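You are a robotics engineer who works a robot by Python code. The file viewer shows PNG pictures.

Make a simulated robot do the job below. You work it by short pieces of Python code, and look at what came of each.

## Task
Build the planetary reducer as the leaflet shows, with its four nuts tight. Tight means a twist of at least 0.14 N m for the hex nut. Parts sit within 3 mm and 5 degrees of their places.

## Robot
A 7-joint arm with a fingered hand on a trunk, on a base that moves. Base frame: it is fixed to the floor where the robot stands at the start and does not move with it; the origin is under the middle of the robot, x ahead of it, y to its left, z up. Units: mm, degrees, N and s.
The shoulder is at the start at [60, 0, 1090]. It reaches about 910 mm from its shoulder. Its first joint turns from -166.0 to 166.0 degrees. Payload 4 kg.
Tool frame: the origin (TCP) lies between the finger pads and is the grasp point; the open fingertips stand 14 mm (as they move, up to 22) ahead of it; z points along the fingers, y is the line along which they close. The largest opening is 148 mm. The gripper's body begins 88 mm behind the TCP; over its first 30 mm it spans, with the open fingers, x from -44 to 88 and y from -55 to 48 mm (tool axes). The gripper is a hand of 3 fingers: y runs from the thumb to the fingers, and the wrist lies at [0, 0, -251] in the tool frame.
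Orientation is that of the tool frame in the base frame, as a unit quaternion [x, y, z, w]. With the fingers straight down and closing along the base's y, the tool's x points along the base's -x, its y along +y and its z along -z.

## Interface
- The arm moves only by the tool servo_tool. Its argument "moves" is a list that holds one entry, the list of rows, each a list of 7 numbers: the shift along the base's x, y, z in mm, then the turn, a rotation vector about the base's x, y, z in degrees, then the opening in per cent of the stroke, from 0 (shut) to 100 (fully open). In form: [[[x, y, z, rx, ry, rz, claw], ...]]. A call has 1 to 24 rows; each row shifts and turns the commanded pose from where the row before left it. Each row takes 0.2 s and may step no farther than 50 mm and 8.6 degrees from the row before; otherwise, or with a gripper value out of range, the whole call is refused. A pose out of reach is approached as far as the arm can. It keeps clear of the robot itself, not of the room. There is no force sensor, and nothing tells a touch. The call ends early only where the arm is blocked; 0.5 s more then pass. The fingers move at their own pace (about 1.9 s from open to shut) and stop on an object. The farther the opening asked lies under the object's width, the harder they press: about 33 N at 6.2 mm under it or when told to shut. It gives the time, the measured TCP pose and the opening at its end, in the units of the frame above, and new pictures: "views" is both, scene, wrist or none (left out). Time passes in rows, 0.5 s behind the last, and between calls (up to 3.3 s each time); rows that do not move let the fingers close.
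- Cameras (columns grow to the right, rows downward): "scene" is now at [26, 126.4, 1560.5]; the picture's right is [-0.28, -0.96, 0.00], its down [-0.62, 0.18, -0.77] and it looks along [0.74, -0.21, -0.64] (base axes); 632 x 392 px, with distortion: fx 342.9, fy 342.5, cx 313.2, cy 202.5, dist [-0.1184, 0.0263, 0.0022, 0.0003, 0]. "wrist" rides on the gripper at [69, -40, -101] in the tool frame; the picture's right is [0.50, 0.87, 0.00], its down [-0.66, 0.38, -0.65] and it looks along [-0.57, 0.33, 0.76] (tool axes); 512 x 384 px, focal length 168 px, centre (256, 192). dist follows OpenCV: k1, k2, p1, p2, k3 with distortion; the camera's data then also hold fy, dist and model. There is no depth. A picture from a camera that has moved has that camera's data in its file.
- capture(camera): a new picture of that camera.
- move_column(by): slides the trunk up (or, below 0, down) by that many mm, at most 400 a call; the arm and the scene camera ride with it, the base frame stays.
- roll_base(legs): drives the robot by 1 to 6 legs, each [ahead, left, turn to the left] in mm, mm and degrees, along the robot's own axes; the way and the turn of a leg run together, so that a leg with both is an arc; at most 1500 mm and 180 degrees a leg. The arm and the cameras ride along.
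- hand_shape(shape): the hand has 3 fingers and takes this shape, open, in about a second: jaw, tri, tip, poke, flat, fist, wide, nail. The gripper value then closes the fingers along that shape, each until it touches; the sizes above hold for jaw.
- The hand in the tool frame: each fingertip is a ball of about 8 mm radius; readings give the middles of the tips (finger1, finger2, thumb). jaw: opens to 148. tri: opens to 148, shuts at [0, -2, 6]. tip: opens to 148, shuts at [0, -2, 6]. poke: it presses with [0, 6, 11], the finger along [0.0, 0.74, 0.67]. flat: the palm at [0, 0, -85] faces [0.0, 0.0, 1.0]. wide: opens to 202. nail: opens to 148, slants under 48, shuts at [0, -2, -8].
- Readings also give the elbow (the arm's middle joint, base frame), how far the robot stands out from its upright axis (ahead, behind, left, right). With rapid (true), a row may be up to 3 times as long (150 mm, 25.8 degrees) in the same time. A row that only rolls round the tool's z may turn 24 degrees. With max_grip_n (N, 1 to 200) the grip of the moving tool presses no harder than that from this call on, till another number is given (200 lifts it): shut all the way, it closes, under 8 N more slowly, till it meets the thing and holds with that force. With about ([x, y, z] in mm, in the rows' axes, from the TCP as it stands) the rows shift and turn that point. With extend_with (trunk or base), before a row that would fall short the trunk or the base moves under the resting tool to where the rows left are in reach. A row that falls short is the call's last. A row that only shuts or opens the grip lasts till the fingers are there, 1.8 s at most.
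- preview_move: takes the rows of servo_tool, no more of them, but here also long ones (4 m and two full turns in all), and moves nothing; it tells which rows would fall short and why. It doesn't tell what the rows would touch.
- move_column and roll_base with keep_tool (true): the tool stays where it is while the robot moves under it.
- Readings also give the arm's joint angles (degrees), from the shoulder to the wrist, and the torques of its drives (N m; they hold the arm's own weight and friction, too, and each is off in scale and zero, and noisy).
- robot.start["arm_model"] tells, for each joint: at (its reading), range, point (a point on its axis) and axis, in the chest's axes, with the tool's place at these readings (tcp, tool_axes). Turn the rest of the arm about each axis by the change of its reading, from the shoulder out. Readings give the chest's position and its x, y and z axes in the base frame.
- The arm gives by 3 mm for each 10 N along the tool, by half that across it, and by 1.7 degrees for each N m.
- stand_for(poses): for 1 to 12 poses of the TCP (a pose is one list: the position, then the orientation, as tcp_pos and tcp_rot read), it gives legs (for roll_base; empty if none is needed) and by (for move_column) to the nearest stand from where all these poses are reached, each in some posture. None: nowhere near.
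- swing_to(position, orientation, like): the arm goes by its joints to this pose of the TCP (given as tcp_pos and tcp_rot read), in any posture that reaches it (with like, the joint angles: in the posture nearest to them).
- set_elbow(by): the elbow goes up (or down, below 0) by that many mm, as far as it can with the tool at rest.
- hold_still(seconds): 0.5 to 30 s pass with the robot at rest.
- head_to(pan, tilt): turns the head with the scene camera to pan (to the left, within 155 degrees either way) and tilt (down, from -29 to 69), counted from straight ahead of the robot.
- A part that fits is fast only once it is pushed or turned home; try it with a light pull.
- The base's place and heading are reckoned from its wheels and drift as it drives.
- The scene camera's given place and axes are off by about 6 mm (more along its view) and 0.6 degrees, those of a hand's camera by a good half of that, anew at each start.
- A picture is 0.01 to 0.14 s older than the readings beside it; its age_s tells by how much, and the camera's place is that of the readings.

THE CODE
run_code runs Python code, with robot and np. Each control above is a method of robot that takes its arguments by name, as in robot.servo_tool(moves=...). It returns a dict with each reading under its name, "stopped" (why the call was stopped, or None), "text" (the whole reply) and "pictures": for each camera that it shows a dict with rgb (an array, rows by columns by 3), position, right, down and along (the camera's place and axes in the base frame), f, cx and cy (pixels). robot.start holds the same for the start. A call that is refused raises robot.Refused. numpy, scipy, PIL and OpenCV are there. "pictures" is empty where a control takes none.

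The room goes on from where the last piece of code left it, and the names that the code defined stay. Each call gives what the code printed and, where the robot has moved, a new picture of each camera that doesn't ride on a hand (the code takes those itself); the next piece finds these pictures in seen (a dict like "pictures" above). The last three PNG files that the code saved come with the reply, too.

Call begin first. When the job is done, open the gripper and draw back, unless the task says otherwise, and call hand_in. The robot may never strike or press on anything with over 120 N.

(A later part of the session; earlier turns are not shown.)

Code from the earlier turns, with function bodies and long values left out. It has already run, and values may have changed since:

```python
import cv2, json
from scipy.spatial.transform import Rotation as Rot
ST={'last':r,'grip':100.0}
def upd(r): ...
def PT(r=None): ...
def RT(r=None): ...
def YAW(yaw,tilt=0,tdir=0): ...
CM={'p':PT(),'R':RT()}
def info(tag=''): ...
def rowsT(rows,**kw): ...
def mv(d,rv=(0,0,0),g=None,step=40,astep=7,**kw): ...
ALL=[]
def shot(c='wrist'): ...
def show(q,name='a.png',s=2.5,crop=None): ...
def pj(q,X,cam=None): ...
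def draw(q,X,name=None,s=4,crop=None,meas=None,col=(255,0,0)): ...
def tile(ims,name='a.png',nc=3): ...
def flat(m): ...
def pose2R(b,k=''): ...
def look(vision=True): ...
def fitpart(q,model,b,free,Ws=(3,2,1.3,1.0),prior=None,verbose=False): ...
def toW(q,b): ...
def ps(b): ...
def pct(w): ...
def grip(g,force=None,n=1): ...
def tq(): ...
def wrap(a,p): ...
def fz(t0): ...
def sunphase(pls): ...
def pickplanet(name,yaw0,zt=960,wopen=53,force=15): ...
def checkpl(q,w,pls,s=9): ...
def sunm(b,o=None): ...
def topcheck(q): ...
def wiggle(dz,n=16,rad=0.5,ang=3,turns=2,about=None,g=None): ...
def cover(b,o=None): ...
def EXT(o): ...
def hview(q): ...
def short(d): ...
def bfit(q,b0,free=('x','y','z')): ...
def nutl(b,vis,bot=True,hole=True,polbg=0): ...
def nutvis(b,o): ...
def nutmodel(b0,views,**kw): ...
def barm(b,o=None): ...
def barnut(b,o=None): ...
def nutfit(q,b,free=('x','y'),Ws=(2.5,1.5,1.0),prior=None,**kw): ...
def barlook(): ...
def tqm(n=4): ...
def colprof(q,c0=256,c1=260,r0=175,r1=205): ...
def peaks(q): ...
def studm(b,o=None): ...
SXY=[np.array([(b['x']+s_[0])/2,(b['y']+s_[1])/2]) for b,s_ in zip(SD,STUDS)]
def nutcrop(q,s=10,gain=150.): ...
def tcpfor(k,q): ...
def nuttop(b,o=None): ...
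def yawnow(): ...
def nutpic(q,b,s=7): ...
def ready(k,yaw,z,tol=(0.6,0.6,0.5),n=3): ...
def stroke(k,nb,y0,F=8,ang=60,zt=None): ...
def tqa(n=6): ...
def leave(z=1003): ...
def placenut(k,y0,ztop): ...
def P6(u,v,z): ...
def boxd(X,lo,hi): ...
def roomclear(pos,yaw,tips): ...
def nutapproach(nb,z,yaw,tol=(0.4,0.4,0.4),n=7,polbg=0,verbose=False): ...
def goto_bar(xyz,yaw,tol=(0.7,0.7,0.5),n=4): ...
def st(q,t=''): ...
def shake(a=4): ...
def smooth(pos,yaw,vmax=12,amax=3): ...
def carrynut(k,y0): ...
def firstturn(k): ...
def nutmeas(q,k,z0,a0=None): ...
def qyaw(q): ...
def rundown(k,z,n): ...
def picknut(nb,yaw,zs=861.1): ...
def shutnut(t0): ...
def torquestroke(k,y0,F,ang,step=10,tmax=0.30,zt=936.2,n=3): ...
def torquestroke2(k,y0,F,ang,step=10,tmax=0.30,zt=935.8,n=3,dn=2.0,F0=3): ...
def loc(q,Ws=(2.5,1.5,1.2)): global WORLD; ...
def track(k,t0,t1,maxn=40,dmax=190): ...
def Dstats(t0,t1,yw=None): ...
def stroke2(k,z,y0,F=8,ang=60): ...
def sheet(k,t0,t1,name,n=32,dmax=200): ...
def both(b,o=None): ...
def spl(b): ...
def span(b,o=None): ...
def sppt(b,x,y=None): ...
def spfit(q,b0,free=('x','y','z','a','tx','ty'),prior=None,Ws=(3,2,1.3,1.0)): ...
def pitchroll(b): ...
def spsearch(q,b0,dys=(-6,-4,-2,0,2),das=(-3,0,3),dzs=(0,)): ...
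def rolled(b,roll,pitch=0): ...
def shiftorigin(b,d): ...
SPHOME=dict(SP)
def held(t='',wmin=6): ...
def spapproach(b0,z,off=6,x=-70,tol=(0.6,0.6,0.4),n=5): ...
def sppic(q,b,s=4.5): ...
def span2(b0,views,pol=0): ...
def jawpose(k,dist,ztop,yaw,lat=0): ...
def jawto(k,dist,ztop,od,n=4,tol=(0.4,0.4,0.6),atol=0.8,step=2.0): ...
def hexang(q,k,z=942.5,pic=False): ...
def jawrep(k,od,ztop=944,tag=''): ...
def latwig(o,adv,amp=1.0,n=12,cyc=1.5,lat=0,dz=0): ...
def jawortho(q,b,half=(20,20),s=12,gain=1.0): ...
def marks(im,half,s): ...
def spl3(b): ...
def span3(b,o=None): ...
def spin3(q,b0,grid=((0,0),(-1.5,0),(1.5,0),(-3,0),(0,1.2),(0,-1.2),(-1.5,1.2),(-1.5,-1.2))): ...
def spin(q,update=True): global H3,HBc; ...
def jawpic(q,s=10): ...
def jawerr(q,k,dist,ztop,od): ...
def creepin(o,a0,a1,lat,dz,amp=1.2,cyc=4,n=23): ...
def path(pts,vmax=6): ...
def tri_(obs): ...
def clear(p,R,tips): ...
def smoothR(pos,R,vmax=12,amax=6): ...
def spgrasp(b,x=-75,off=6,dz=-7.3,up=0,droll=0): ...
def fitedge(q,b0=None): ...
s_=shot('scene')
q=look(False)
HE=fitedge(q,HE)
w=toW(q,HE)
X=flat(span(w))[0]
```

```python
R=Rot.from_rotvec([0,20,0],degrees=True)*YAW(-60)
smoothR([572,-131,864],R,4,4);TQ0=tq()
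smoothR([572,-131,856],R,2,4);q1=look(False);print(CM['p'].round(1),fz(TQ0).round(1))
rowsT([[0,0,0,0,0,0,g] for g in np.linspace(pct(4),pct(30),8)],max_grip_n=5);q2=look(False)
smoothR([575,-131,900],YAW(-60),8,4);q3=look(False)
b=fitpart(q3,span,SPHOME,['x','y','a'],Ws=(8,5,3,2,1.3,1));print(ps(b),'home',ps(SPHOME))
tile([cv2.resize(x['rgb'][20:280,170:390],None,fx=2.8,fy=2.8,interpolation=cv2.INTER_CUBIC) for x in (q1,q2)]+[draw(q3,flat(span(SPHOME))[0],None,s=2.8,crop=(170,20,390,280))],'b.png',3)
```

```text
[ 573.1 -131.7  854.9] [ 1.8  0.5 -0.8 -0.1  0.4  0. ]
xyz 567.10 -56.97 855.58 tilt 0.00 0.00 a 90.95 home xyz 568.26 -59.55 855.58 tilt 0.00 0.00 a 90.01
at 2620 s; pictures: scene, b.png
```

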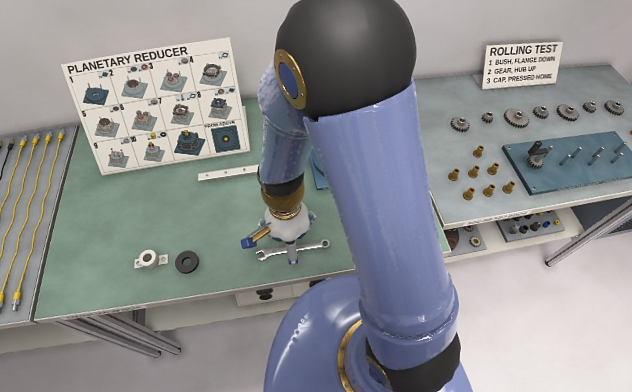

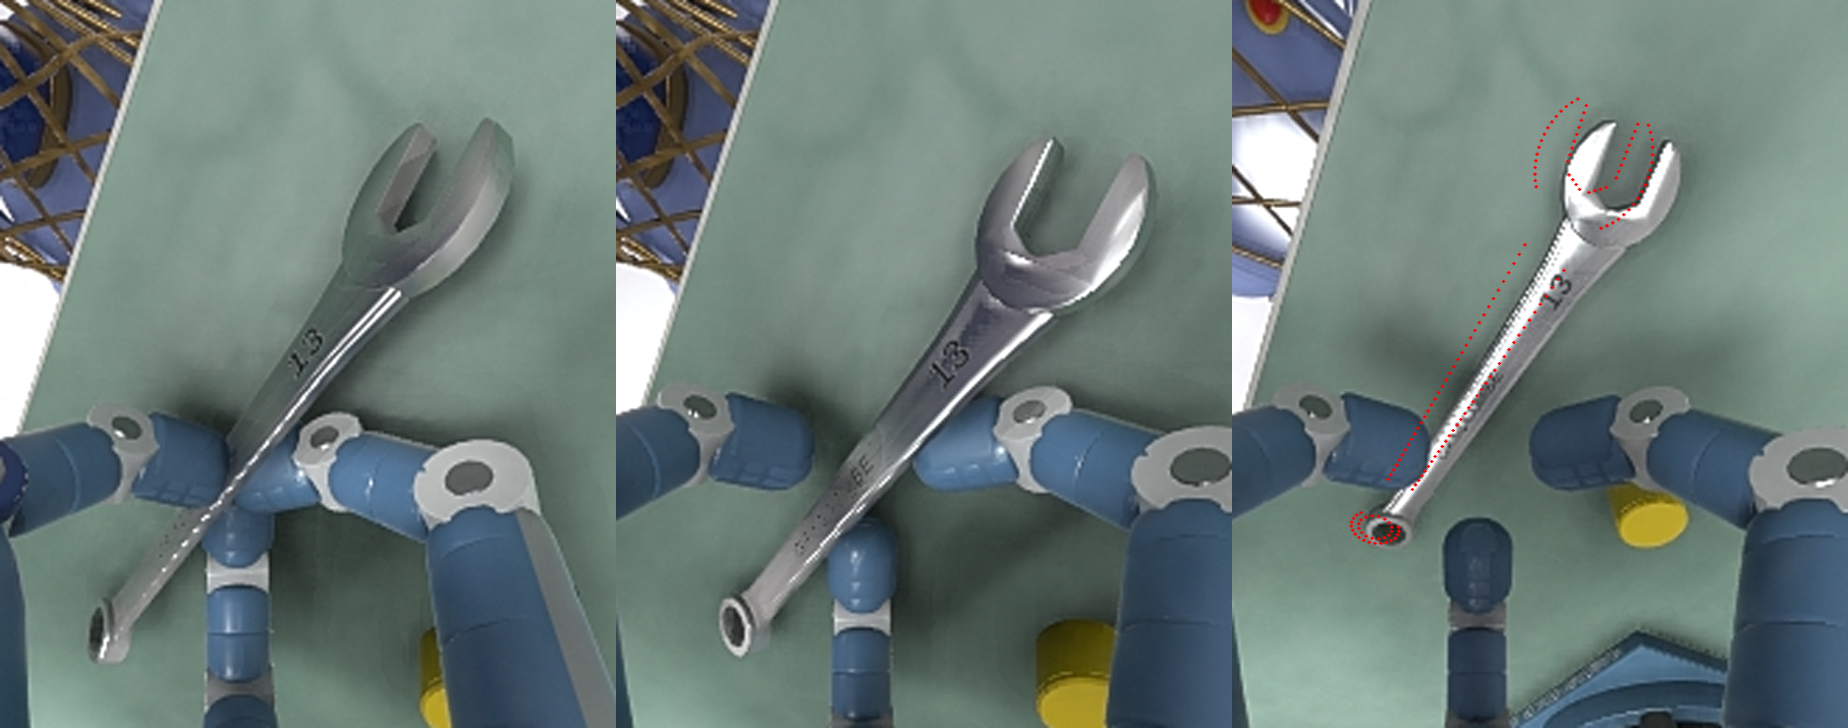

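```python
grip(pct(20),200,1)
smooth([640,-150,1010],-60,vmax=25);smooth([*SXY[0],1000],-80,vmax=25)
q=look(True);print(q.get('sd'))
for k in range(4):
    u,v=pj(q,np.array([*SXY[k],942.]))
    if 10<u<500 and 10<v<310: print(k,hexang(q,k)[:2])
smooth([*SXY[0],950],-80.3,vmax=12)
def tipstr():
    r=ST['last'];t=np.array(r['fingertips']);z=PT()[2]+DZ-t[:,2]
    return 'w %.1f r %s ballz %s'%(r['gripper_width'],np.hypot(t[:,0],t[:,1]).round(1),z.round(1))
q,e=ready(0,-80.3,937,tol=(0.5,0.5,0.6),n=4);DZ=CM['p'][2]-PT()[2];print(e.round(2),DZ,hexang(q,0)[:2])
TQ0=tqa(2).mean(0);print('J7',TQ0[6],tipstr())
grip(pct(14),200,1);print(tipstr(),fz(TQ0).round(1))
for i in range(3):
    mv([0,0,-3],step=1.5);print('cmd z %.1f'%CM['p'][2],tipstr(),fz(TQ0).round(2))
q=shot();show(q,'a.png',5,crop=(170,120,340,260))
```

```text
grip 16.4 [[10.7, 6.2, -10.9], [-9.7, 4.9, -10.0], [0.0, -14.7, -9.9]]
[0.12 0.14 0.21 0.05 0.05 0.05]
0 (np.float64(10.755059726114252), np.float64(7.7752836234139515))
1 (np.float64(49.51819317074494), np.float64(8.805062232355953))
2 (np.float64(47.44965668489333), np.float64(4.035579118808852))
3 (np.float64(9.137816907028949), np.float64(6.985544458801757))
[-0.   -0.33  0.14] -0.5912259661896542 (np.float64(9.089217335913816), np.float64(2.5790878213991255))
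J7 0.0 w 18.4 r [16.9 17.6 17.6] ballz [944.9 945.6 944.7]
grip 13.2 [[11.0, 6.8, -8.1], [-12.3, 7.4, -7.7], [0.4, -13.9, -8.0]]
w 13.2 r [12.9 14.4 13.9] ballz [945.3 944.9 945.2] [-0.4 -0.4  0.   0.1 -0.1  0. ]
cmd z 933.9 w 13.2 r [15.1 14.8 14.5] ballz [943.  943.7 943. ] [-1.14 -0.04  1.13 -0.15 -0.3   0.01]
cmd z 930.9 w 13.6 r [15.1 14.  13.9] ballz [942.7 943.7 942.5] [-0.59 -0.14  5.53 -0.12 -0.01 -0.04]
cmd z 927.9 w 14.9 r [15.1 14.4 14.7] ballz [941.6 943.5 942.5] [-1.39 -0.46 11.72 -0.12  0.03  0.02]
at 2634 s; pictures: scene, a.png
```

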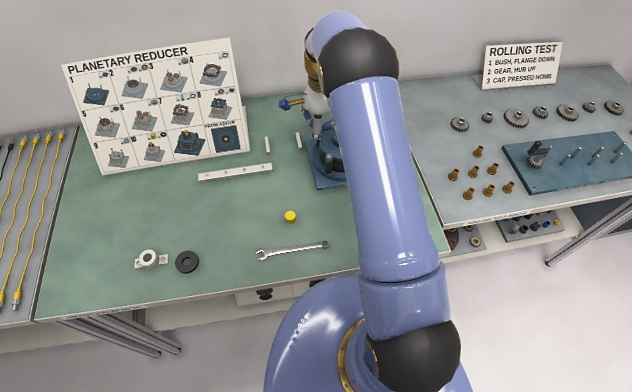

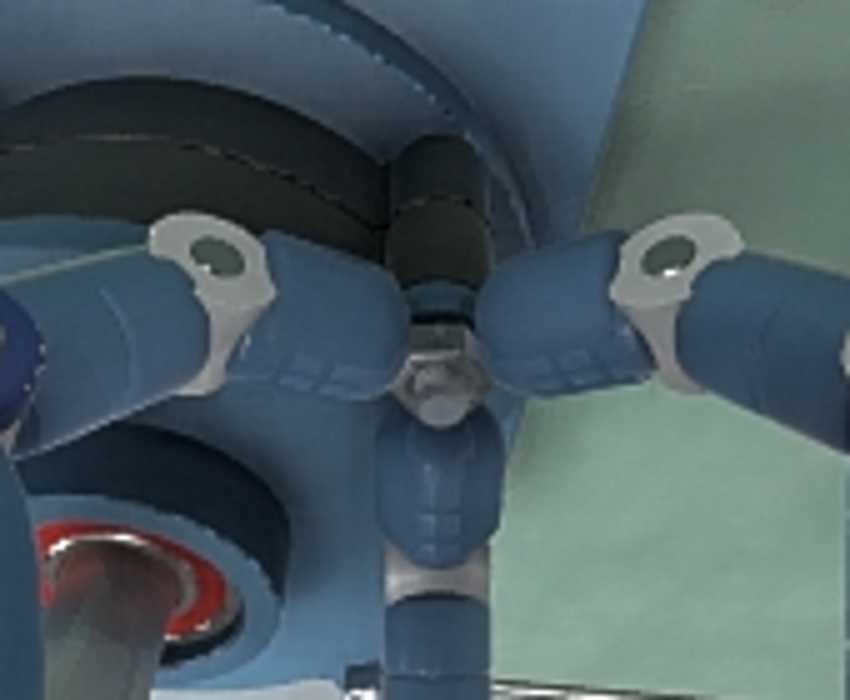

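```python
def rep(tag=''):
    f=fz(TQ0);print(tag,'yaw %.0f'%yawnow(),'T7 %.3f'%(tq()[6]-TQ0[6]),tipstr(),'F',f[:3].round(0),'t',ST['last']['clock'])
def tipstr():
    r=ST['last'];t=np.array(r['fingertips']);z=PT()[2]+DZ-t[:,2]
    return 'w %.1f r %s ballz %s tcp %.1f'%(r['gripper_width'],np.hypot(t[:,0],t[:,1]).round(1),z.round(1),PT()[2]+DZ)
rowsT([[0,0,0,0,0,0,0]]*2,max_grip_n=15);rep('F15')
for i in range(3):
    mv([0,0,0],[0,0,-12],astep=6);rep()
    t=np.array(ST['last']['fingertips'])
    if np.hypot(t[:,0],t[:,1]).mean()<10.5 or tq()[6]>0.45: break
q=shot();show(q,'a.png',5,crop=(170,120,340,260))
```

```text
F15 yaw -80 T7 -0.030 w 11.1 r [10.2 12.3 13.2] ballz [941.6 942.6 941.7] tcp 932.5 F [ 1.  3. 10.] t 2634.6
 yaw -92 T7 -0.010 w 9.7 r [ 5.3 12.   9.3] ballz [943.7 942.5 942.3] tcp 931.3 F [11.  6.  6.] t 2635.6
at 2636 s; pictures: scene, a.png
```

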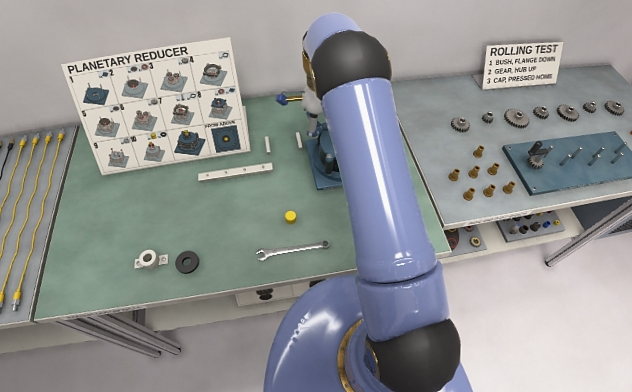

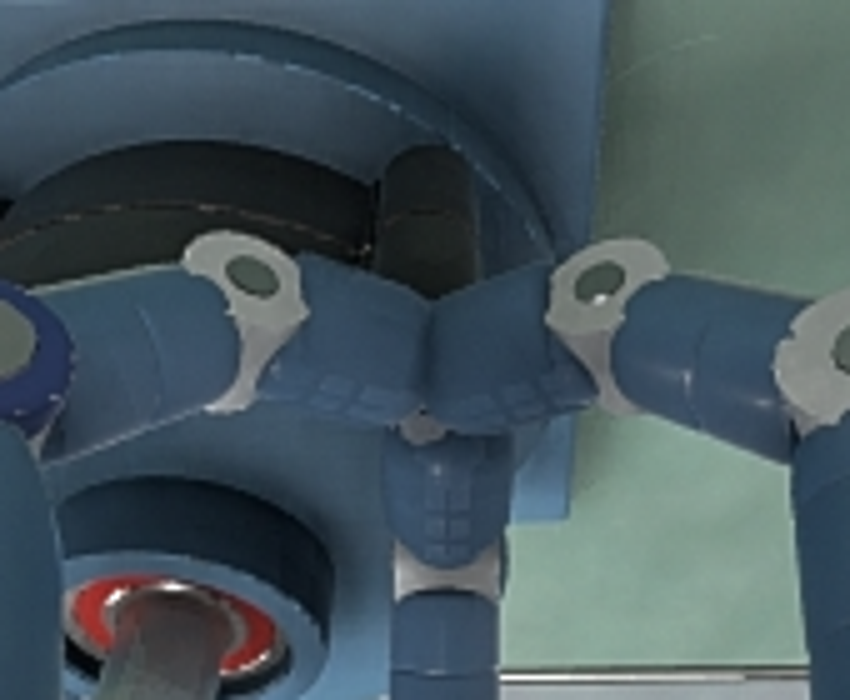

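```python
q=look(True);t,Rt=q['tool'];tp=np.array(q['r']['fingertips']);Xw=t+tp@Rt.T
print(tp);print('tcp',(t[:2]-SXY[0]).round(1),t[2].round(1));print('tips about stud',(Xw[:,:2]-SXY[0]).round(1),np.hypot(*(Xw[:,:2]-SXY[0]).T).round(1),Xw[:,2].round(1))
rowsT([[0,0,0,0,0,0,pct(20)]],max_grip_n=200)
q,e=ready(0,-92,950,n=0);print(hexang(q,0)[:2]);b=nutmeas(q,0,942.3);print(ps(b))
tile([hexang(q,0,942.3,True)[3],nutpic(q,b,9)],'a.png',2)
import collections
D=collections.defaultdict(list)
for x in ALL:
    r=x['r']
    if x['cam']=='wrist' and r.get('shape')!='nail' and r['gripper_width']<60: D[(r['shape'],int(r['gripper_width']))].append(np.r_[np.hypot(*np.array(r['fingertips'])[:,:2].T).mean(),np.array(r['fingertips'])[:,2].mean()])
print({k:np.mean(v,0).round(1).tolist() for k,v in sorted(D.items())})
```

```text
[[  5.1   1.6 -12.4]
 [ -9.7   7.  -11.2]
 [ -0.1  -9.3 -11. ]]
tcp [2.2 2.7] 931.0
tips about stud [[ 6.3  6.3]
 [ 3.  -9.1]
 [-5.7  7.7]] [9.  9.6 9.6] [943.3 942.3 942. ]
(np.float64(48.549817232411954), np.float64(1.331138702816828))
xyz 864.02 -251.65 941.79 tilt 0.00 0.00 a 9.29
{('jaw', 11): [12.5, 5.8], ('tip', 11): [13.3, 6.2], ('tri', 0): [5.6, 6.1], ('tri', 9): [8.7, 4.2], ('tri', 10): [6.4, 3.1], ('tri', 12): [9.4, 3.7], ('tri', 13): [13.3, 5.3], ('tri', 14): [14.6, 5.4], ('tri', 15): [13.9, 5.0], ('tri', 16): [13.7, 4.6], ('tri', 19): [17.2, 5.8], ('tri', 20): [17.7, 5.8], ('tri', 21): [18.6, 5.7], ('tri', 22): [18.3, 5.4], ('tri', 23): [19.2, 5.7], ('tri', 24): [20.1, 5.6], ('tri', 26): [20.8, 5.9], ('tri', 31): [22.9, 6.3], ('tri', 32): [24.3, 5.4], ('tri', 33): [23.9, 5.1], ('tri', 34): [23.9, 5.4], ('tri', 35): [24.3, 5.0], ('tri', 36): [24.4, 5.3], ('tri', 37): [25.4, 5.4], ('tri', 38): [26.0, 5.0], ('tri', 39): [26.0, 5.0], ('tri', 41): [28.7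, 6.1], ('tri', 44): [29.9, 5.6], ('tri', 45): [30.7, 5.8], ('tri', 47): [30.7, 5.7], ('tri', 50): [32.9, 4.9], ('tri', 51): [32.8, 4.5], ('tri', 52): [34.3, 6.2], ('tri', 53): [34.9, 5.9], ('tri', 54): [35.3, 5.8], ('tri', 55): [36.2, 6.3], ('tri', 56): [35.6, 6.0], ('tri', 57): [36.0, 5.7], ('tri', 58): [37.0, 6.0]}
at 2638 s; pictures: scene, a.png
```

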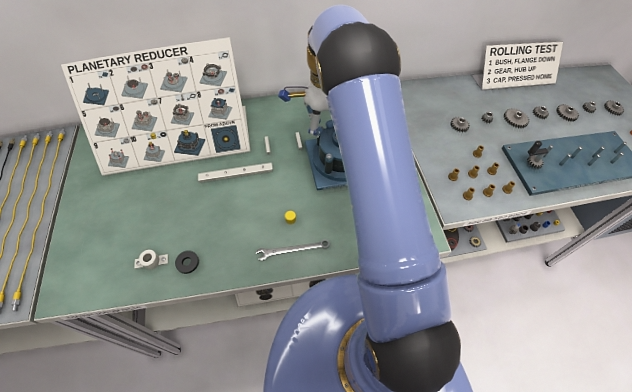

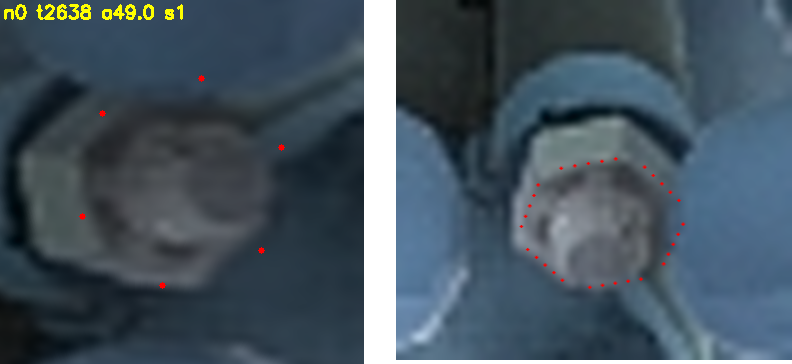

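```python
def topview(z=1003,yaw=-80,off=25):
    "camera over the shaft"
    c=np.array([816.75,-301.55])+(81+off)*np.array([np.cos(np.radians(yaw)),np.sin(np.radians(yaw))])*1.0
    return c
smooth([*SXY[0],1005],-92,vmax=15)
qs=[look(True)]
c=np.array([816.75,-301.55])+50*np.array([np.cos(np.radians(-92)),np.sin(np.radians(-92))])
smooth([816,-290,1030],-92,vmax=20);qs.append(look(True))
ims=[]
for q in qs:
    for k in range(4):
        a,s,c,im=hexang(q,k,942.2,True);ims.append(im)
tile(ims,'a.png',4);show(qs[1],'b.png',2)
```

```text
at 2641 s; pictures: scene, a.png, b.png
```

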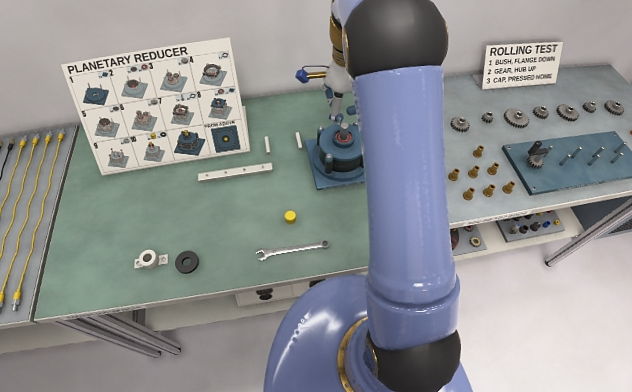

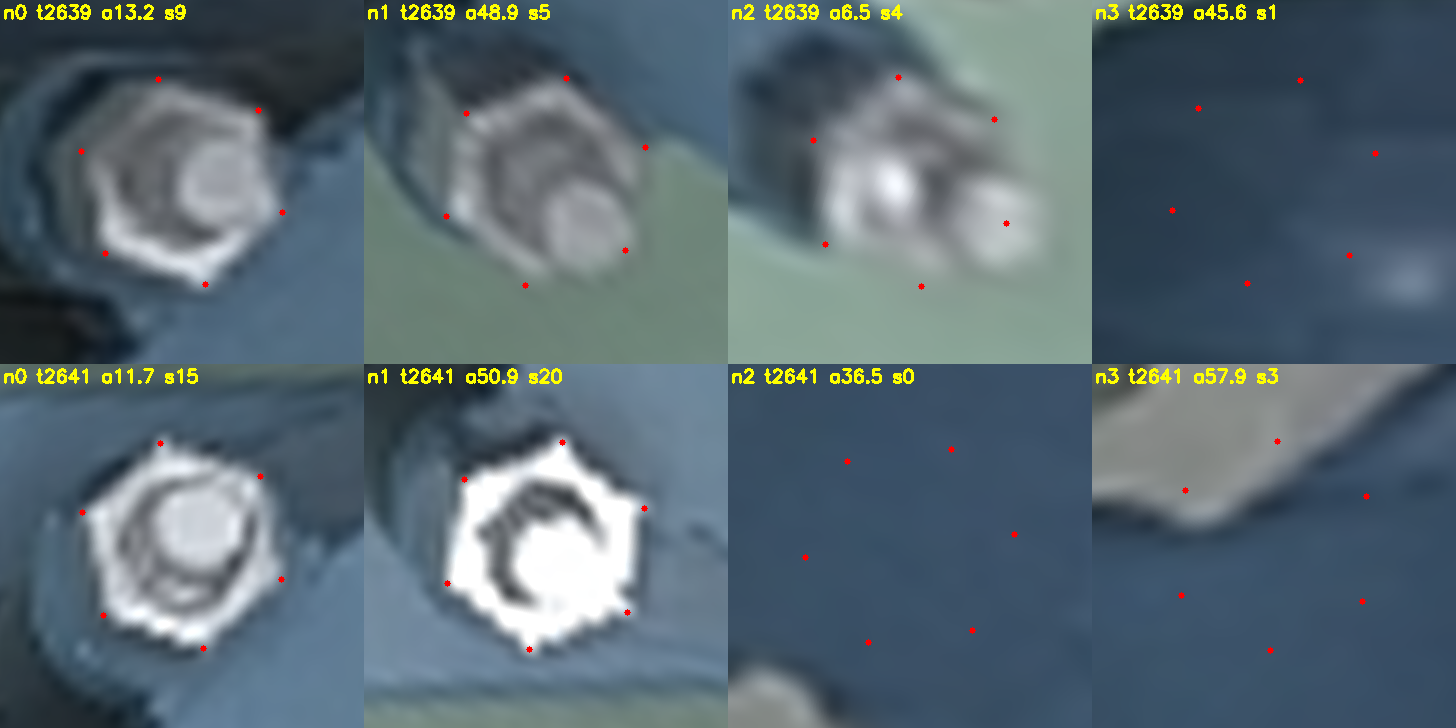

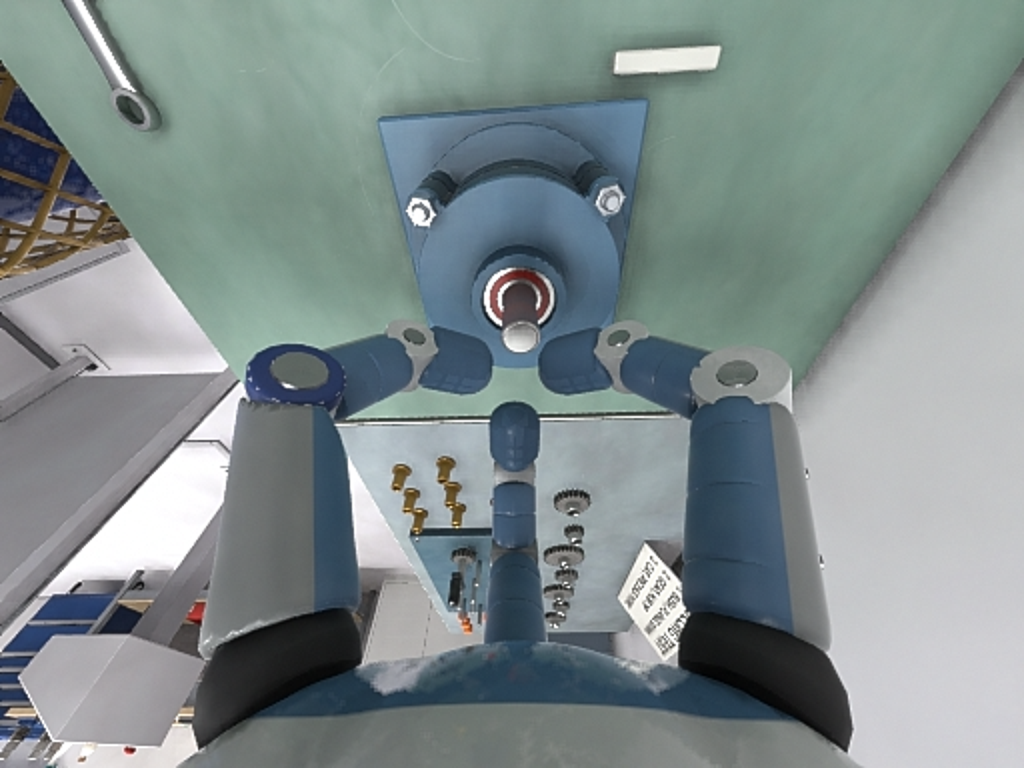

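```python
smooth([816,-400,1010],-92,vmax=25);q=look(True);print(q.get('sd'))
ims=[]
for k in (2,3):
    a,s,c,im=hexang(q,k,942.2,True);ims.append(im);print(k,a,s,c[:2]-SXY[k])
tile(ims,'a.png',4);show(q,'b.png',2)
```

```text
[0.12 0.1  0.22 0.04 0.04 0.04]
2 9.581601143482178 21.270822063439507 [-0.3  0. ]
3 32.09959136604567 15.89154622588546 [-0.6  0. ]
at 2643 s; pictures: scene, a.png, b.png
```

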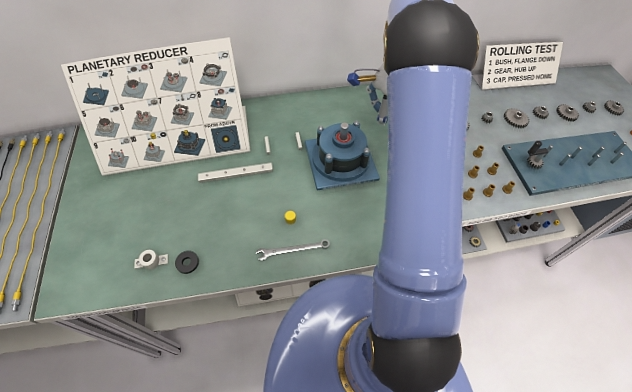

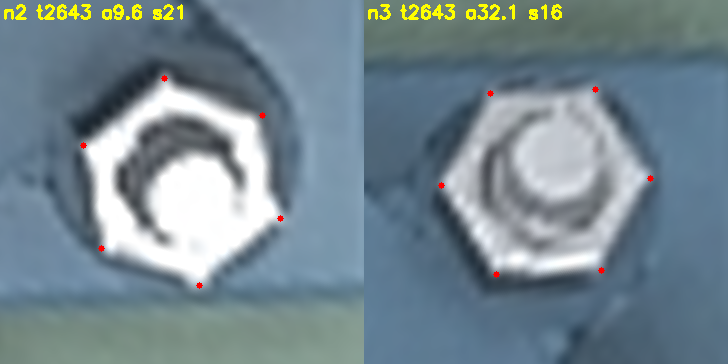

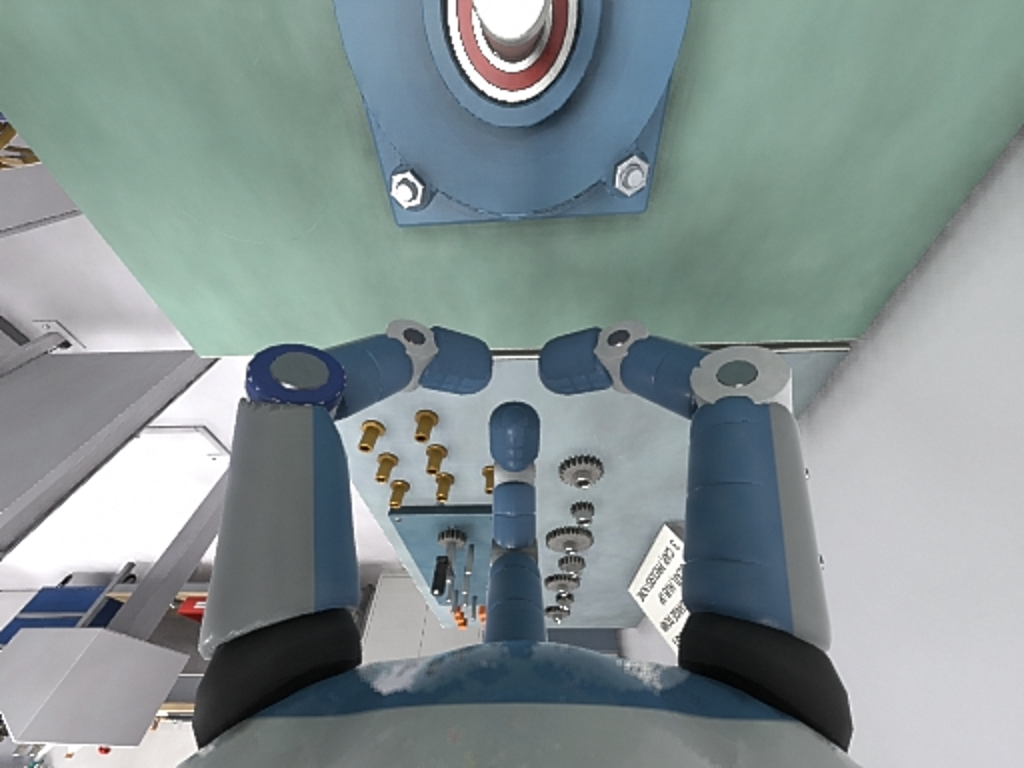

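```python
def tipsabout(k,q=None):
    r=ST['last'];t=np.array(r['fingertips']);Xw=PT()+DXYZ+RT().apply(t);d=Xw[:,:2]-SXY[k]
    return np.hypot(*d.T),Xw[:,2],(PT()+DXYZ)[:2]-SXY[k]
def rep(k,tag='',n=1):
    T=np.vstack([tq()]+([tqa(n-1)] if n>1 else []));t7=T[:,6].mean()-TQ0[6]
    f=fz(TQ0);r,z,o=tipsabout(k)
    print(tag,'yaw %.0f'%yawnow(),'T7 %.3f'%t7,'w %.1f'%ST['last']['gripper_width'],'r',r.round(1),'z',z.round(1),'off',o.round(1),'F',f[:3].round(0),'t',ST['last']['clock']);return t7,r,z
def around(k,yaw,z=936.6):
    global DXYZ,TQ0
    q,e=ready(k,yaw,z,tol=(0.5,0.5,0.6),n=4);DXYZ=CM['p']-PT();TQ0=tqa(3).mean(0);print('around',e.round(2),DXYZ.round(1),'J7 %.3f'%TQ0[6]);return q
smooth([*SXY[2],985],-80.4,vmax=20);smooth([*SXY[2],948],-80.4,vmax=12)
q=around(2,-80.4)
grip(pct(14),200,1);mv([0,0,-4.5],step=1.5);rep(2,'down')
rowsT([[0,0,0,0,0,0,0]]*2,max_grip_n=8);rep(2,'F8')
for i in range(5):
    mv([0,0,0],[0,0,-10],astep=5);t7,r,z=rep(2,n=2)
    if r.mean()<10 or t7>0.3 or z.mean()>946: break
q=shot();show(q,'a.png',5,crop=(170,120,340,260))
```

```text
around [-0.42  1.24 -1.01] [ 0.8 -0.2 -2.9] J7 -0.317
grip 13.2 [[8.4, 4.6, -10.8], [-12.4, 6.5, -9.0], [0.2, -13.9, -9.3]]
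down yaw -80 T7 0.137 w 13.9 r [11.2 14.5 13.9] z [945.4 941.9 942.2] off [1.5 1.1] F [0. 2. 9.] t 2654.8
F8 yaw -80 T7 -0.083 w 9.7 r [ 8.3 12.7 10.7] z [944.8 942.2 942.1] off [ 1.1 -1.3] F [-2.  3.  8.] t 2655.8
 yaw -90 T7 -0.308 w 7.6 r [ 9.2 11.1  8.8] z [946.4 941.  941.1] off [5.6 2.2] F [6. 9. 0.] t 2657.2
at 2657 s; pictures: scene, a.png
```

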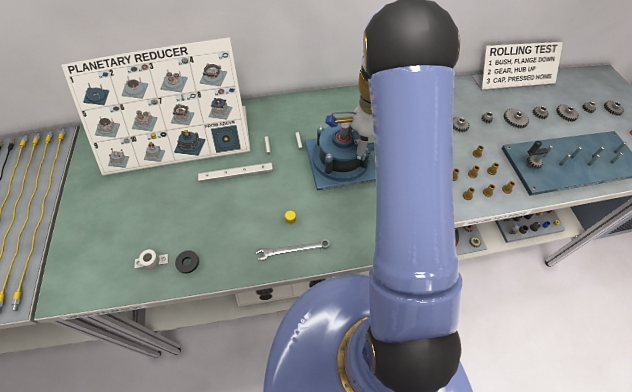

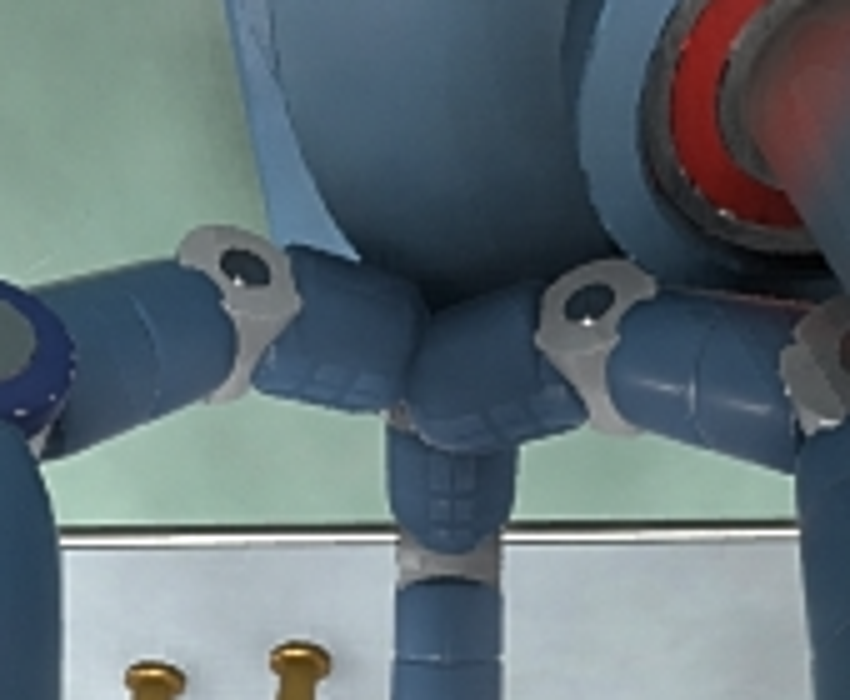

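```python
rowsT([[0,0,2,0,0,0,pct(13)],[0,0,3,0,0,-3,pct(15)],[0,0,4,0,0,-7,pct(16)],[0,0,5,0,0,-7,pct(16)],[0,0,6,0,0,-7,pct(16)]],max_grip_n=200)
q=look(True);print(CM['p'].round(1),yawnow(),tq()[6])
smooth([*SXY[2],1000],-120,vmax=12);q=look(True);print(q.get('sd'))
show(q,'b.png',2)
b=nutmeas(q,2,942.3);print(ps(b),hexang(q,2)[:2])
```

```text
[ 771.4 -346.8  943.9] -114.18804814580227 0.02
[0.09 0.08 0.14 0.04 0.04 0.04]
xyz 770.10 -350.51 942.03 tilt 0.00 0.00 a 23.36 (np.float64(24.681382006808988), np.float64(11.447187672751845))
at 2664 s; pictures: scene, b.png
```

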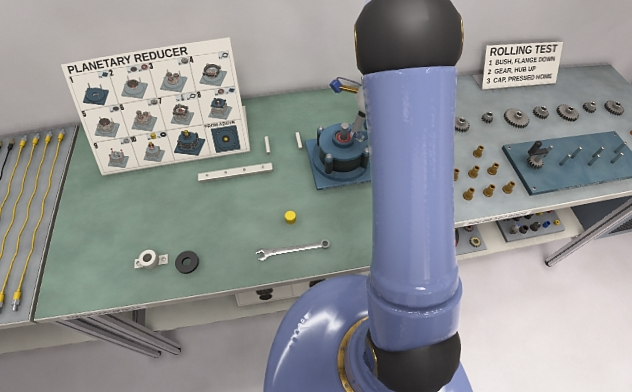

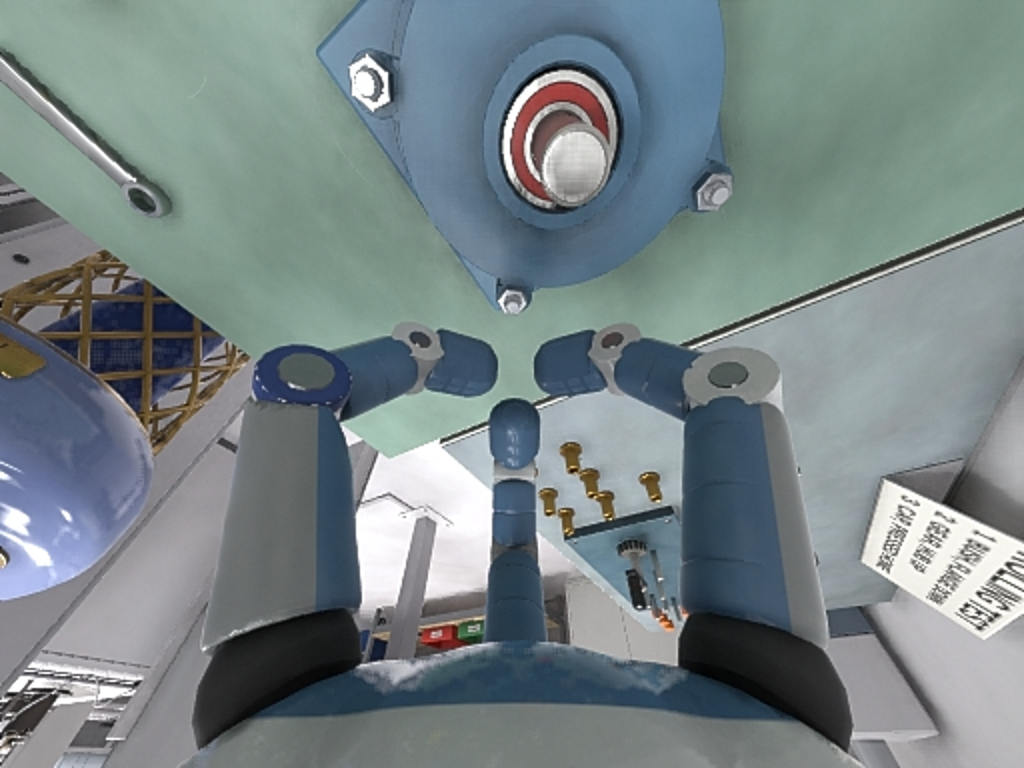

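```python
smooth([*SXY[2],1030],-126,vmax=15)
upd(robot.hand_shape(shape='tri'));ST['grip']=100;grip(pct(20),200,1)
smooth([*SXY[2],962],-126,vmax=15)
q=around(2,-126,950.3);rep(2,'open');b=nutmeas(q,2,942.1,24);print(ps(b))
grip(pct(15),200,1);rep(2,'15')
mv([0,0,-2.5],step=1.5);rep(2,'down')
for F in (4,8,12):
    rowsT([[0,0,0,0,0,0,0]]*2,max_grip_n=F);t7,r,z=rep(2,'F%d'%F)
    if r.mean()<10.5 or z.mean()>945.5: break
q=shot();show(q,'a.png',5,crop=(170,120,340,260))
```

```text
grip 19.9 [[14.1, 8.7, 5.7], [-14.7, 8.6, 5.8], [0.6, -18.0, 5.6]]
around [ 0.14 -0.37  0.19] [ 0.3  0.6 -0.4] J7 -0.010
open yaw -126 T7 -0.010 w 20.4 r [18.3 18.5 18.3] z [944.5 943.7 944.5] off [0.2 0.4] F [-0.  0. -0.] t 2675.0
xyz 770.06 -350.46 942.03 tilt 0.00 0.00 a 25.35
grip 14.2 [[11.6, 7.1, 5.7], [-11.9, 7.4, 6.1], [0.1, -15.5, 6.2]]
15 yaw -126 T7 0.020 w 14.2 r [13.7 13.7 15.6] z [944.4 944.  943.9] off [0.1 0.2] F [-0. -1.  1.] t 2675.9
down yaw -126 T7 -0.020 w 14.3 r [16.5 15.4 15.8] z [944.7 944.6 944.2] off [0.3 0.3] F [0. 1. 5.] t 2676.5
F4 yaw -126 T7 -0.020 w 3.7 r [9.2 8.3 8. ] z [946.3 946.5 945.8] off [ 0.2 -0.5] F [-2. -1.  4.] t 2677.4
at 2677 s; pictures: scene, a.png
```

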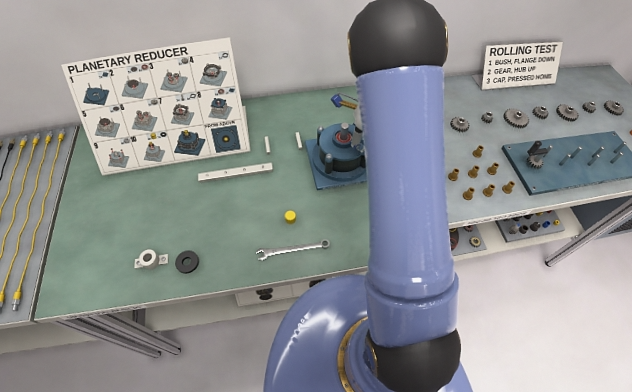

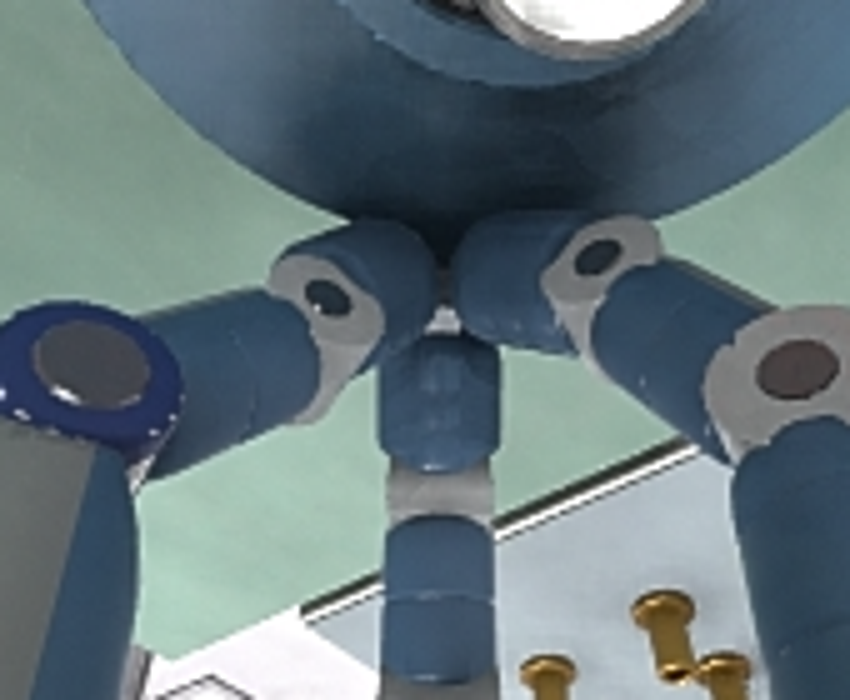

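```python
rowsT([[0,0,2,0,0,0,pct(20)]],max_grip_n=200)
q=around(2,-126,950.2);b=nutmeas(q,2,942.1,24);print(ps(b));rep(2,'open')
rowsT([[0,0,0,0,0,0,pct(8)]]*2,max_grip_n=200);rep(2,'w8')
mv([0,0,-2],step=1);rep(2,'down')
for i in range(4):
    mv([0,0,0],[0,0,-10],astep=5);t7,r,z=rep(2,n=2)
    if r.mean()<10 or t7>0.3 or z.mean()>946.5: break
q=shot();show(q,'a.png',5,crop=(170,120,340,260))
rowsT([[0,0,0,0,0,0,pct(20)],[0,0,3,0,0,0,pct(20)]]);q=look();b=nutmeas(q,2,942.1);print(ps(b));tile([nutpic(q,b,10)],'b.png',1)
```

```text
around [-0.09 -0.21 -0.49] [-0.3  0.5 -1. ] J7 -0.003
xyz 770.12 -350.49 942.09 tilt 0.00 0.00 a 26.83
open yaw -126 T7 0.013 w 20.1 r [17.8 17.9 17.8] z [945.1 944.7 943.9] off [0.3 0.5] F [-0. -0.  0.] t 2680.8
w8 yaw -126 T7 0.043 w 10.1 r [7.1 8.7 9.3] z [948.5 948.  948.2] off [-0.3  1.1] F [-0.  1.  2.] t 2682.1
down yaw -126 T7 -0.007 w 10.0 r [7.3 8.8 9.5] z [948.3 947.8 947.4] off [-0.1  0.7] F [-0.  2. 11.] t 2682.8
 yaw -136 T7 0.058 w 10.5 r [7.5 9.2 9.6] z [948.7 947.7 947.3] off [-0.4  0.7] F [ 1. -0. 10.] t 2684.3
xyz 770.11 -350.48 941.94 tilt 0.00 0.00 a 15.39
at 2686 s; pictures: scene, a.png, b.png
```

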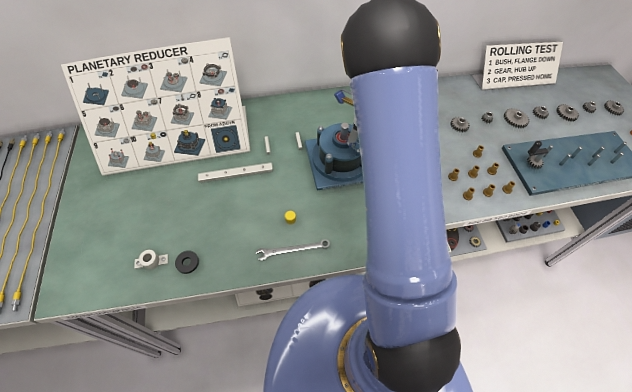

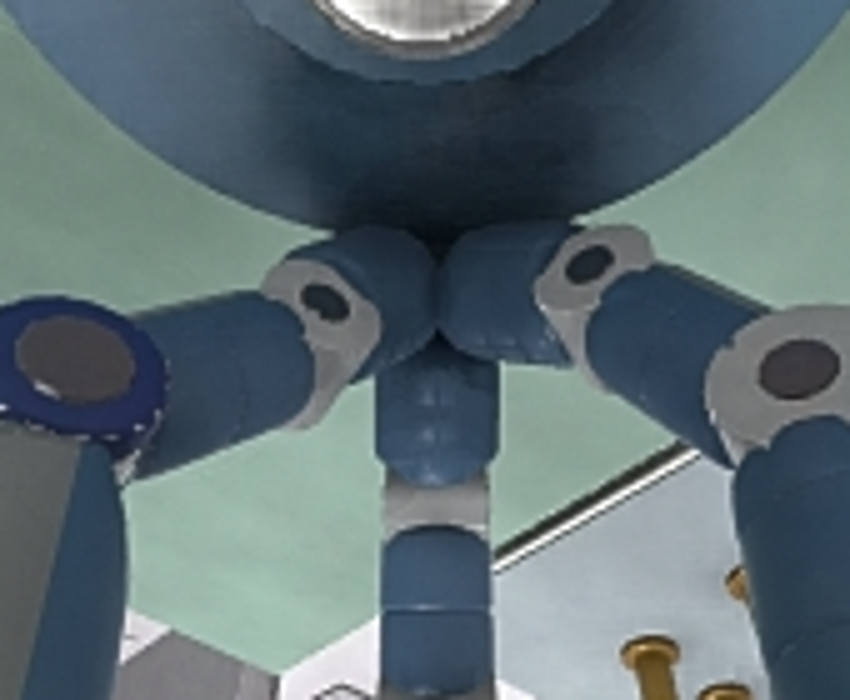

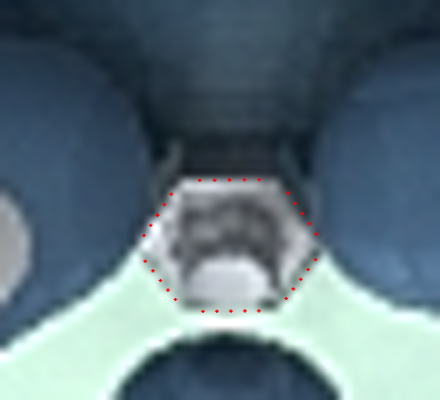

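```python
NA={0:11.7,1:50.9,2:15.4,3:32.1};LOG={k:[] for k in range(4)}
def pstroke(k,y0,ang,dn=4,w=8,step=10,tmax=0.25,n=2,z=950.2,verbose=True):
    q=around(k,y0,z);b=nutmeas(q,k,942.0,(NA[k],));a0=b['a'];print(' before a %.1f z %.2f lag %.1f sc %.0f'%(a0%60,b['z'],wrap(a0+30-y0,60),b['sc']))
    rowsT([[0,0,0,0,0,0,pct(w)]]*2,max_grip_n=200);mv([0,0,-dn],step=2);rep(k,'down')
    y=y0;tm=0
    while y>y0-ang+0.5:
        d=min(step,y-(y0-ang));mv([0,0,0],[0,0,-d],astep=5);y-=d;t7,r,zz=rep(k,n=n);tm=max(tm,t7);LOG[k].append((ST['last']['clock'],y,t7,ST['last']['gripper_width']))
        if t7>tmax or r.mean()<7 or (tm>0.15 and t7<0.6*tm): break
    qh=shot()
    rowsT([[0,0,dn*0.5,0,0,0,pct(20)],[0,0,dn*0.5+2,0,0,0,pct(20)]]);q2=look();b=nutmeas(q2,k,942.0,(a0-(y0-y),a0-(y0-y)+15,a0-(y0-y)+30,a0-(y0-y)+45))
    print(' hand turned %.0f nut turned %.1f (mod 60) a %.1f z %.2f sc %.0f'%(y0-y,(a0-b['a']+5)%60-5,b['a']%60,b['z'],b['sc']));NA[k]=b['a']%60
    tile([nutpic(q,dict(b,a=a0),8),nutpic(qh,b,8),nutpic(q2,b,8)],'a.png',3);return tm
pstroke(2,-134.6,29)
pstroke(2,-103.6,60)
```

```text
around [ 0.01 -0.19 -0.25] [ 0.2 -0.3 -0.5] J7 0.010
 before a 19.8 z 941.85 lag 4.4 sc 16
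down yaw -135 T7 0.050 w 8.4 r [9.7 8.2 9.2] z [948.2 948.7 946.3] off [ 0.7 -1. ] F [-4. -2. 12.] t 2690.6
 yaw -145 T7 0.060 w 9.7 r [10.1  8.2  8.2] z [949.4 948.5 948.3] off [ 0.3 -0.7] F [-2. -2. 13.] t 2692.0
 yaw -155 T7 0.055 w 10.2 r [10.1  9.   8.3] z [949.  947.4 948.2] off [ 0.4 -0.6] F [-3. -2. 12.] t 2693.6
 yaw -164 T7 0.050 w 9.6 r [ 9.9 10.1  7.6] z [949.  947.4 947.7] off [ 0.4 -0.4] F [-3. -1.  9.] t 2694.9
 hand turned 29 nut turned 30.4 (mod 60) a 49.4 z 942.49 sc 24
around [ 0.22  1.22 -0.29] [ 0.1  1.3 -1.8] J7 0.000
 before a 51.1 z 942.01 lag 4.7 sc 19
down yaw -104 T7 0.050 w 10.2 r [9.8 8.1 7.2] z [945.8 947.7 946.1] off [ 1.3 -0.7] F [ 0. -0. 11.] t 2704.3
 yaw -114 T7 0.125 w 10.9 r [9.4 8.3 7.1] z [946.  947.5 946. ] off [ 1.1 -1.1] F [-1.  0. 14.] t 2705.6
 yaw -124 T7 0.065 w 10.8 r [10.1  8.6  6. ] z [945.9 946.8 947.1] off [ 1.6 -1.4] F [-1.  0. 14.] t 2706.9
 yaw -134 T7 0.070 w 10.8 r [9.  8.6 6.9] z [946.6 947.5 947.9] off [ 0.4 -0.9] F [ 0.  1. 11.] t 2708.2
 yaw -144 T7 0.075 w 10.7 r [8.9 8.6 7.1] z [946.5 947.4 947.7] off [ 0.2 -0.8] F [-1. -3. 12.] t 2709.6
 yaw -154 T7 0.090 w 10.7 r [8.7 8.7 7.1] z [946.5 947.5 947.7] off [-0.1 -0.7] F [-1. -3. 12.] t 2710.8
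 yaw -164 T7 0.135 w 10.7 r [9.  8.8 7.1] z [946.7 947.1 947.4] off [-0.4 -0.7] F [-0. -1. 14.] t 2712.1
 hand turned 60 nut turned -4.7 (mod 60) a 55.8 z 942.68 sc 20
at 2713 s; pictures: scene, a.png
```

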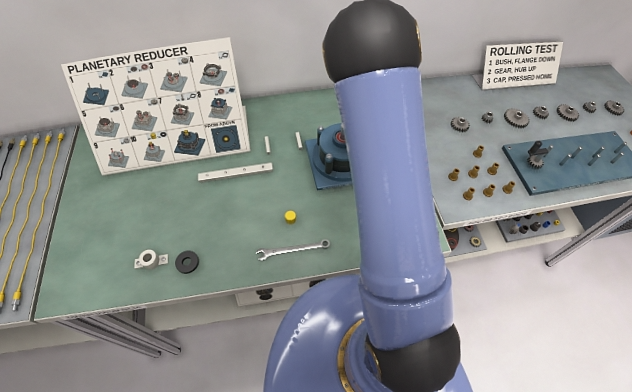

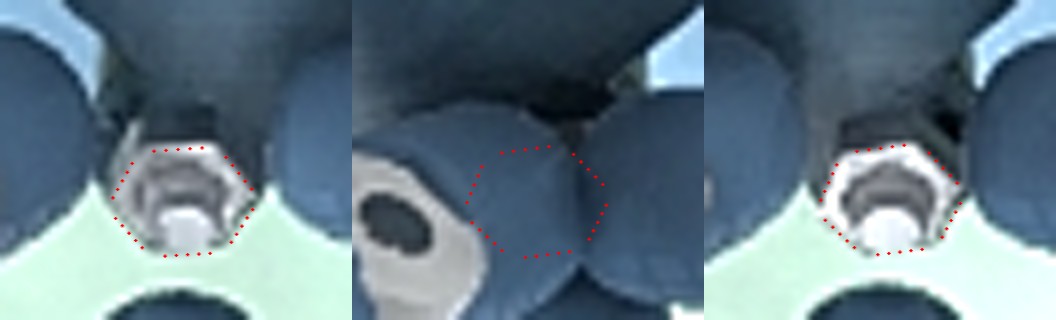

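```python
pstroke(2,-103.6+8,60,dn=5,step=6,tmax=0.33,n=3)
```

```text
around [ 0.53 -0.7  -0.23] [ 0.2 -0.4 -0.1] J7 0.003
 before a 1.5 z 941.84 lag 7.1 sc 23
down yaw -96 T7 0.067 w 10.7 r [ 8.3 11.1  7.8] z [946.5 948.  946.1] off [ 0.1 -0.9] F [-0. -1. 13.] t 2722.4
 yaw -102 T7 0.087 w 9.9 r [ 7.4 10.4  5.9] z [946.8 947.7 947.7] off [ 0.2 -1.5] F [-0.  0. 13.] t 2724.4
 yaw -108 T7 0.083 w 10.0 r [10.2 10.   5.3] z [947.  947.9 948.6] off [ 1.  -1.2] F [ 1.  0. 13.] t 2726.0
 yaw -114 T7 0.097 w 10.0 r [10.1 10.   6.5] z [947.8 948.7 948.9] off [ 0.3 -1.4] F [-2.  1. 13.] t 2727.7
 yaw -120 T7 0.083 w 10.3 r [10.3 10.3  6.5] z [947.7 947.3 948.9] off [ 0.3 -1.4] F [-4. -0. 13.] t 2729.4
 yaw -126 T7 0.030 w 10.3 r [ 9.9 10.2  6.7] z [947.1 947.4 949. ] off [-0.  -1.2] F [-4.  0. 13.] t 2731.0
 yaw -132 T7 0.080 w 10.3 r [ 9.8 10.7  6.5] z [948.  948.1 948. ] off [-0.8 -1.4] F [-2.  0. 13.] t 2732.7
 yaw -138 T7 0.057 w 10.3 r [10.2 11.2  6.6] z [947.8 948.4 948.1] off [-0.8 -1.1] F [-4.  1. 12.] t 2734.5
 yaw -144 T7 0.033 w 10.3 r [10.  11.3  6.8] z [947.8 949.2 947.9] off [-1.  -0.8] F [-2.  1. 13.] t 2736.1
 yaw -150 T7 0.033 w 9.6 r [ 9.2 11.8  5.4] z [948.1 949.6 949.4] off [-1.1 -1.3] F [-2.  0. 13.] t 2738.0
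 yaw -156 T7 0.097 w 9.7 r [ 9.4 12.   5.1] z [947.9 949.6 949.4] off [-1.1 -1.5] F [-2.  3. 13.] t 2739.9
 hand turned 60 nut turned 1.6 (mod 60) a 59.9 z 942.69 sc 21
at 2741 s; pictures: scene, a.png
```

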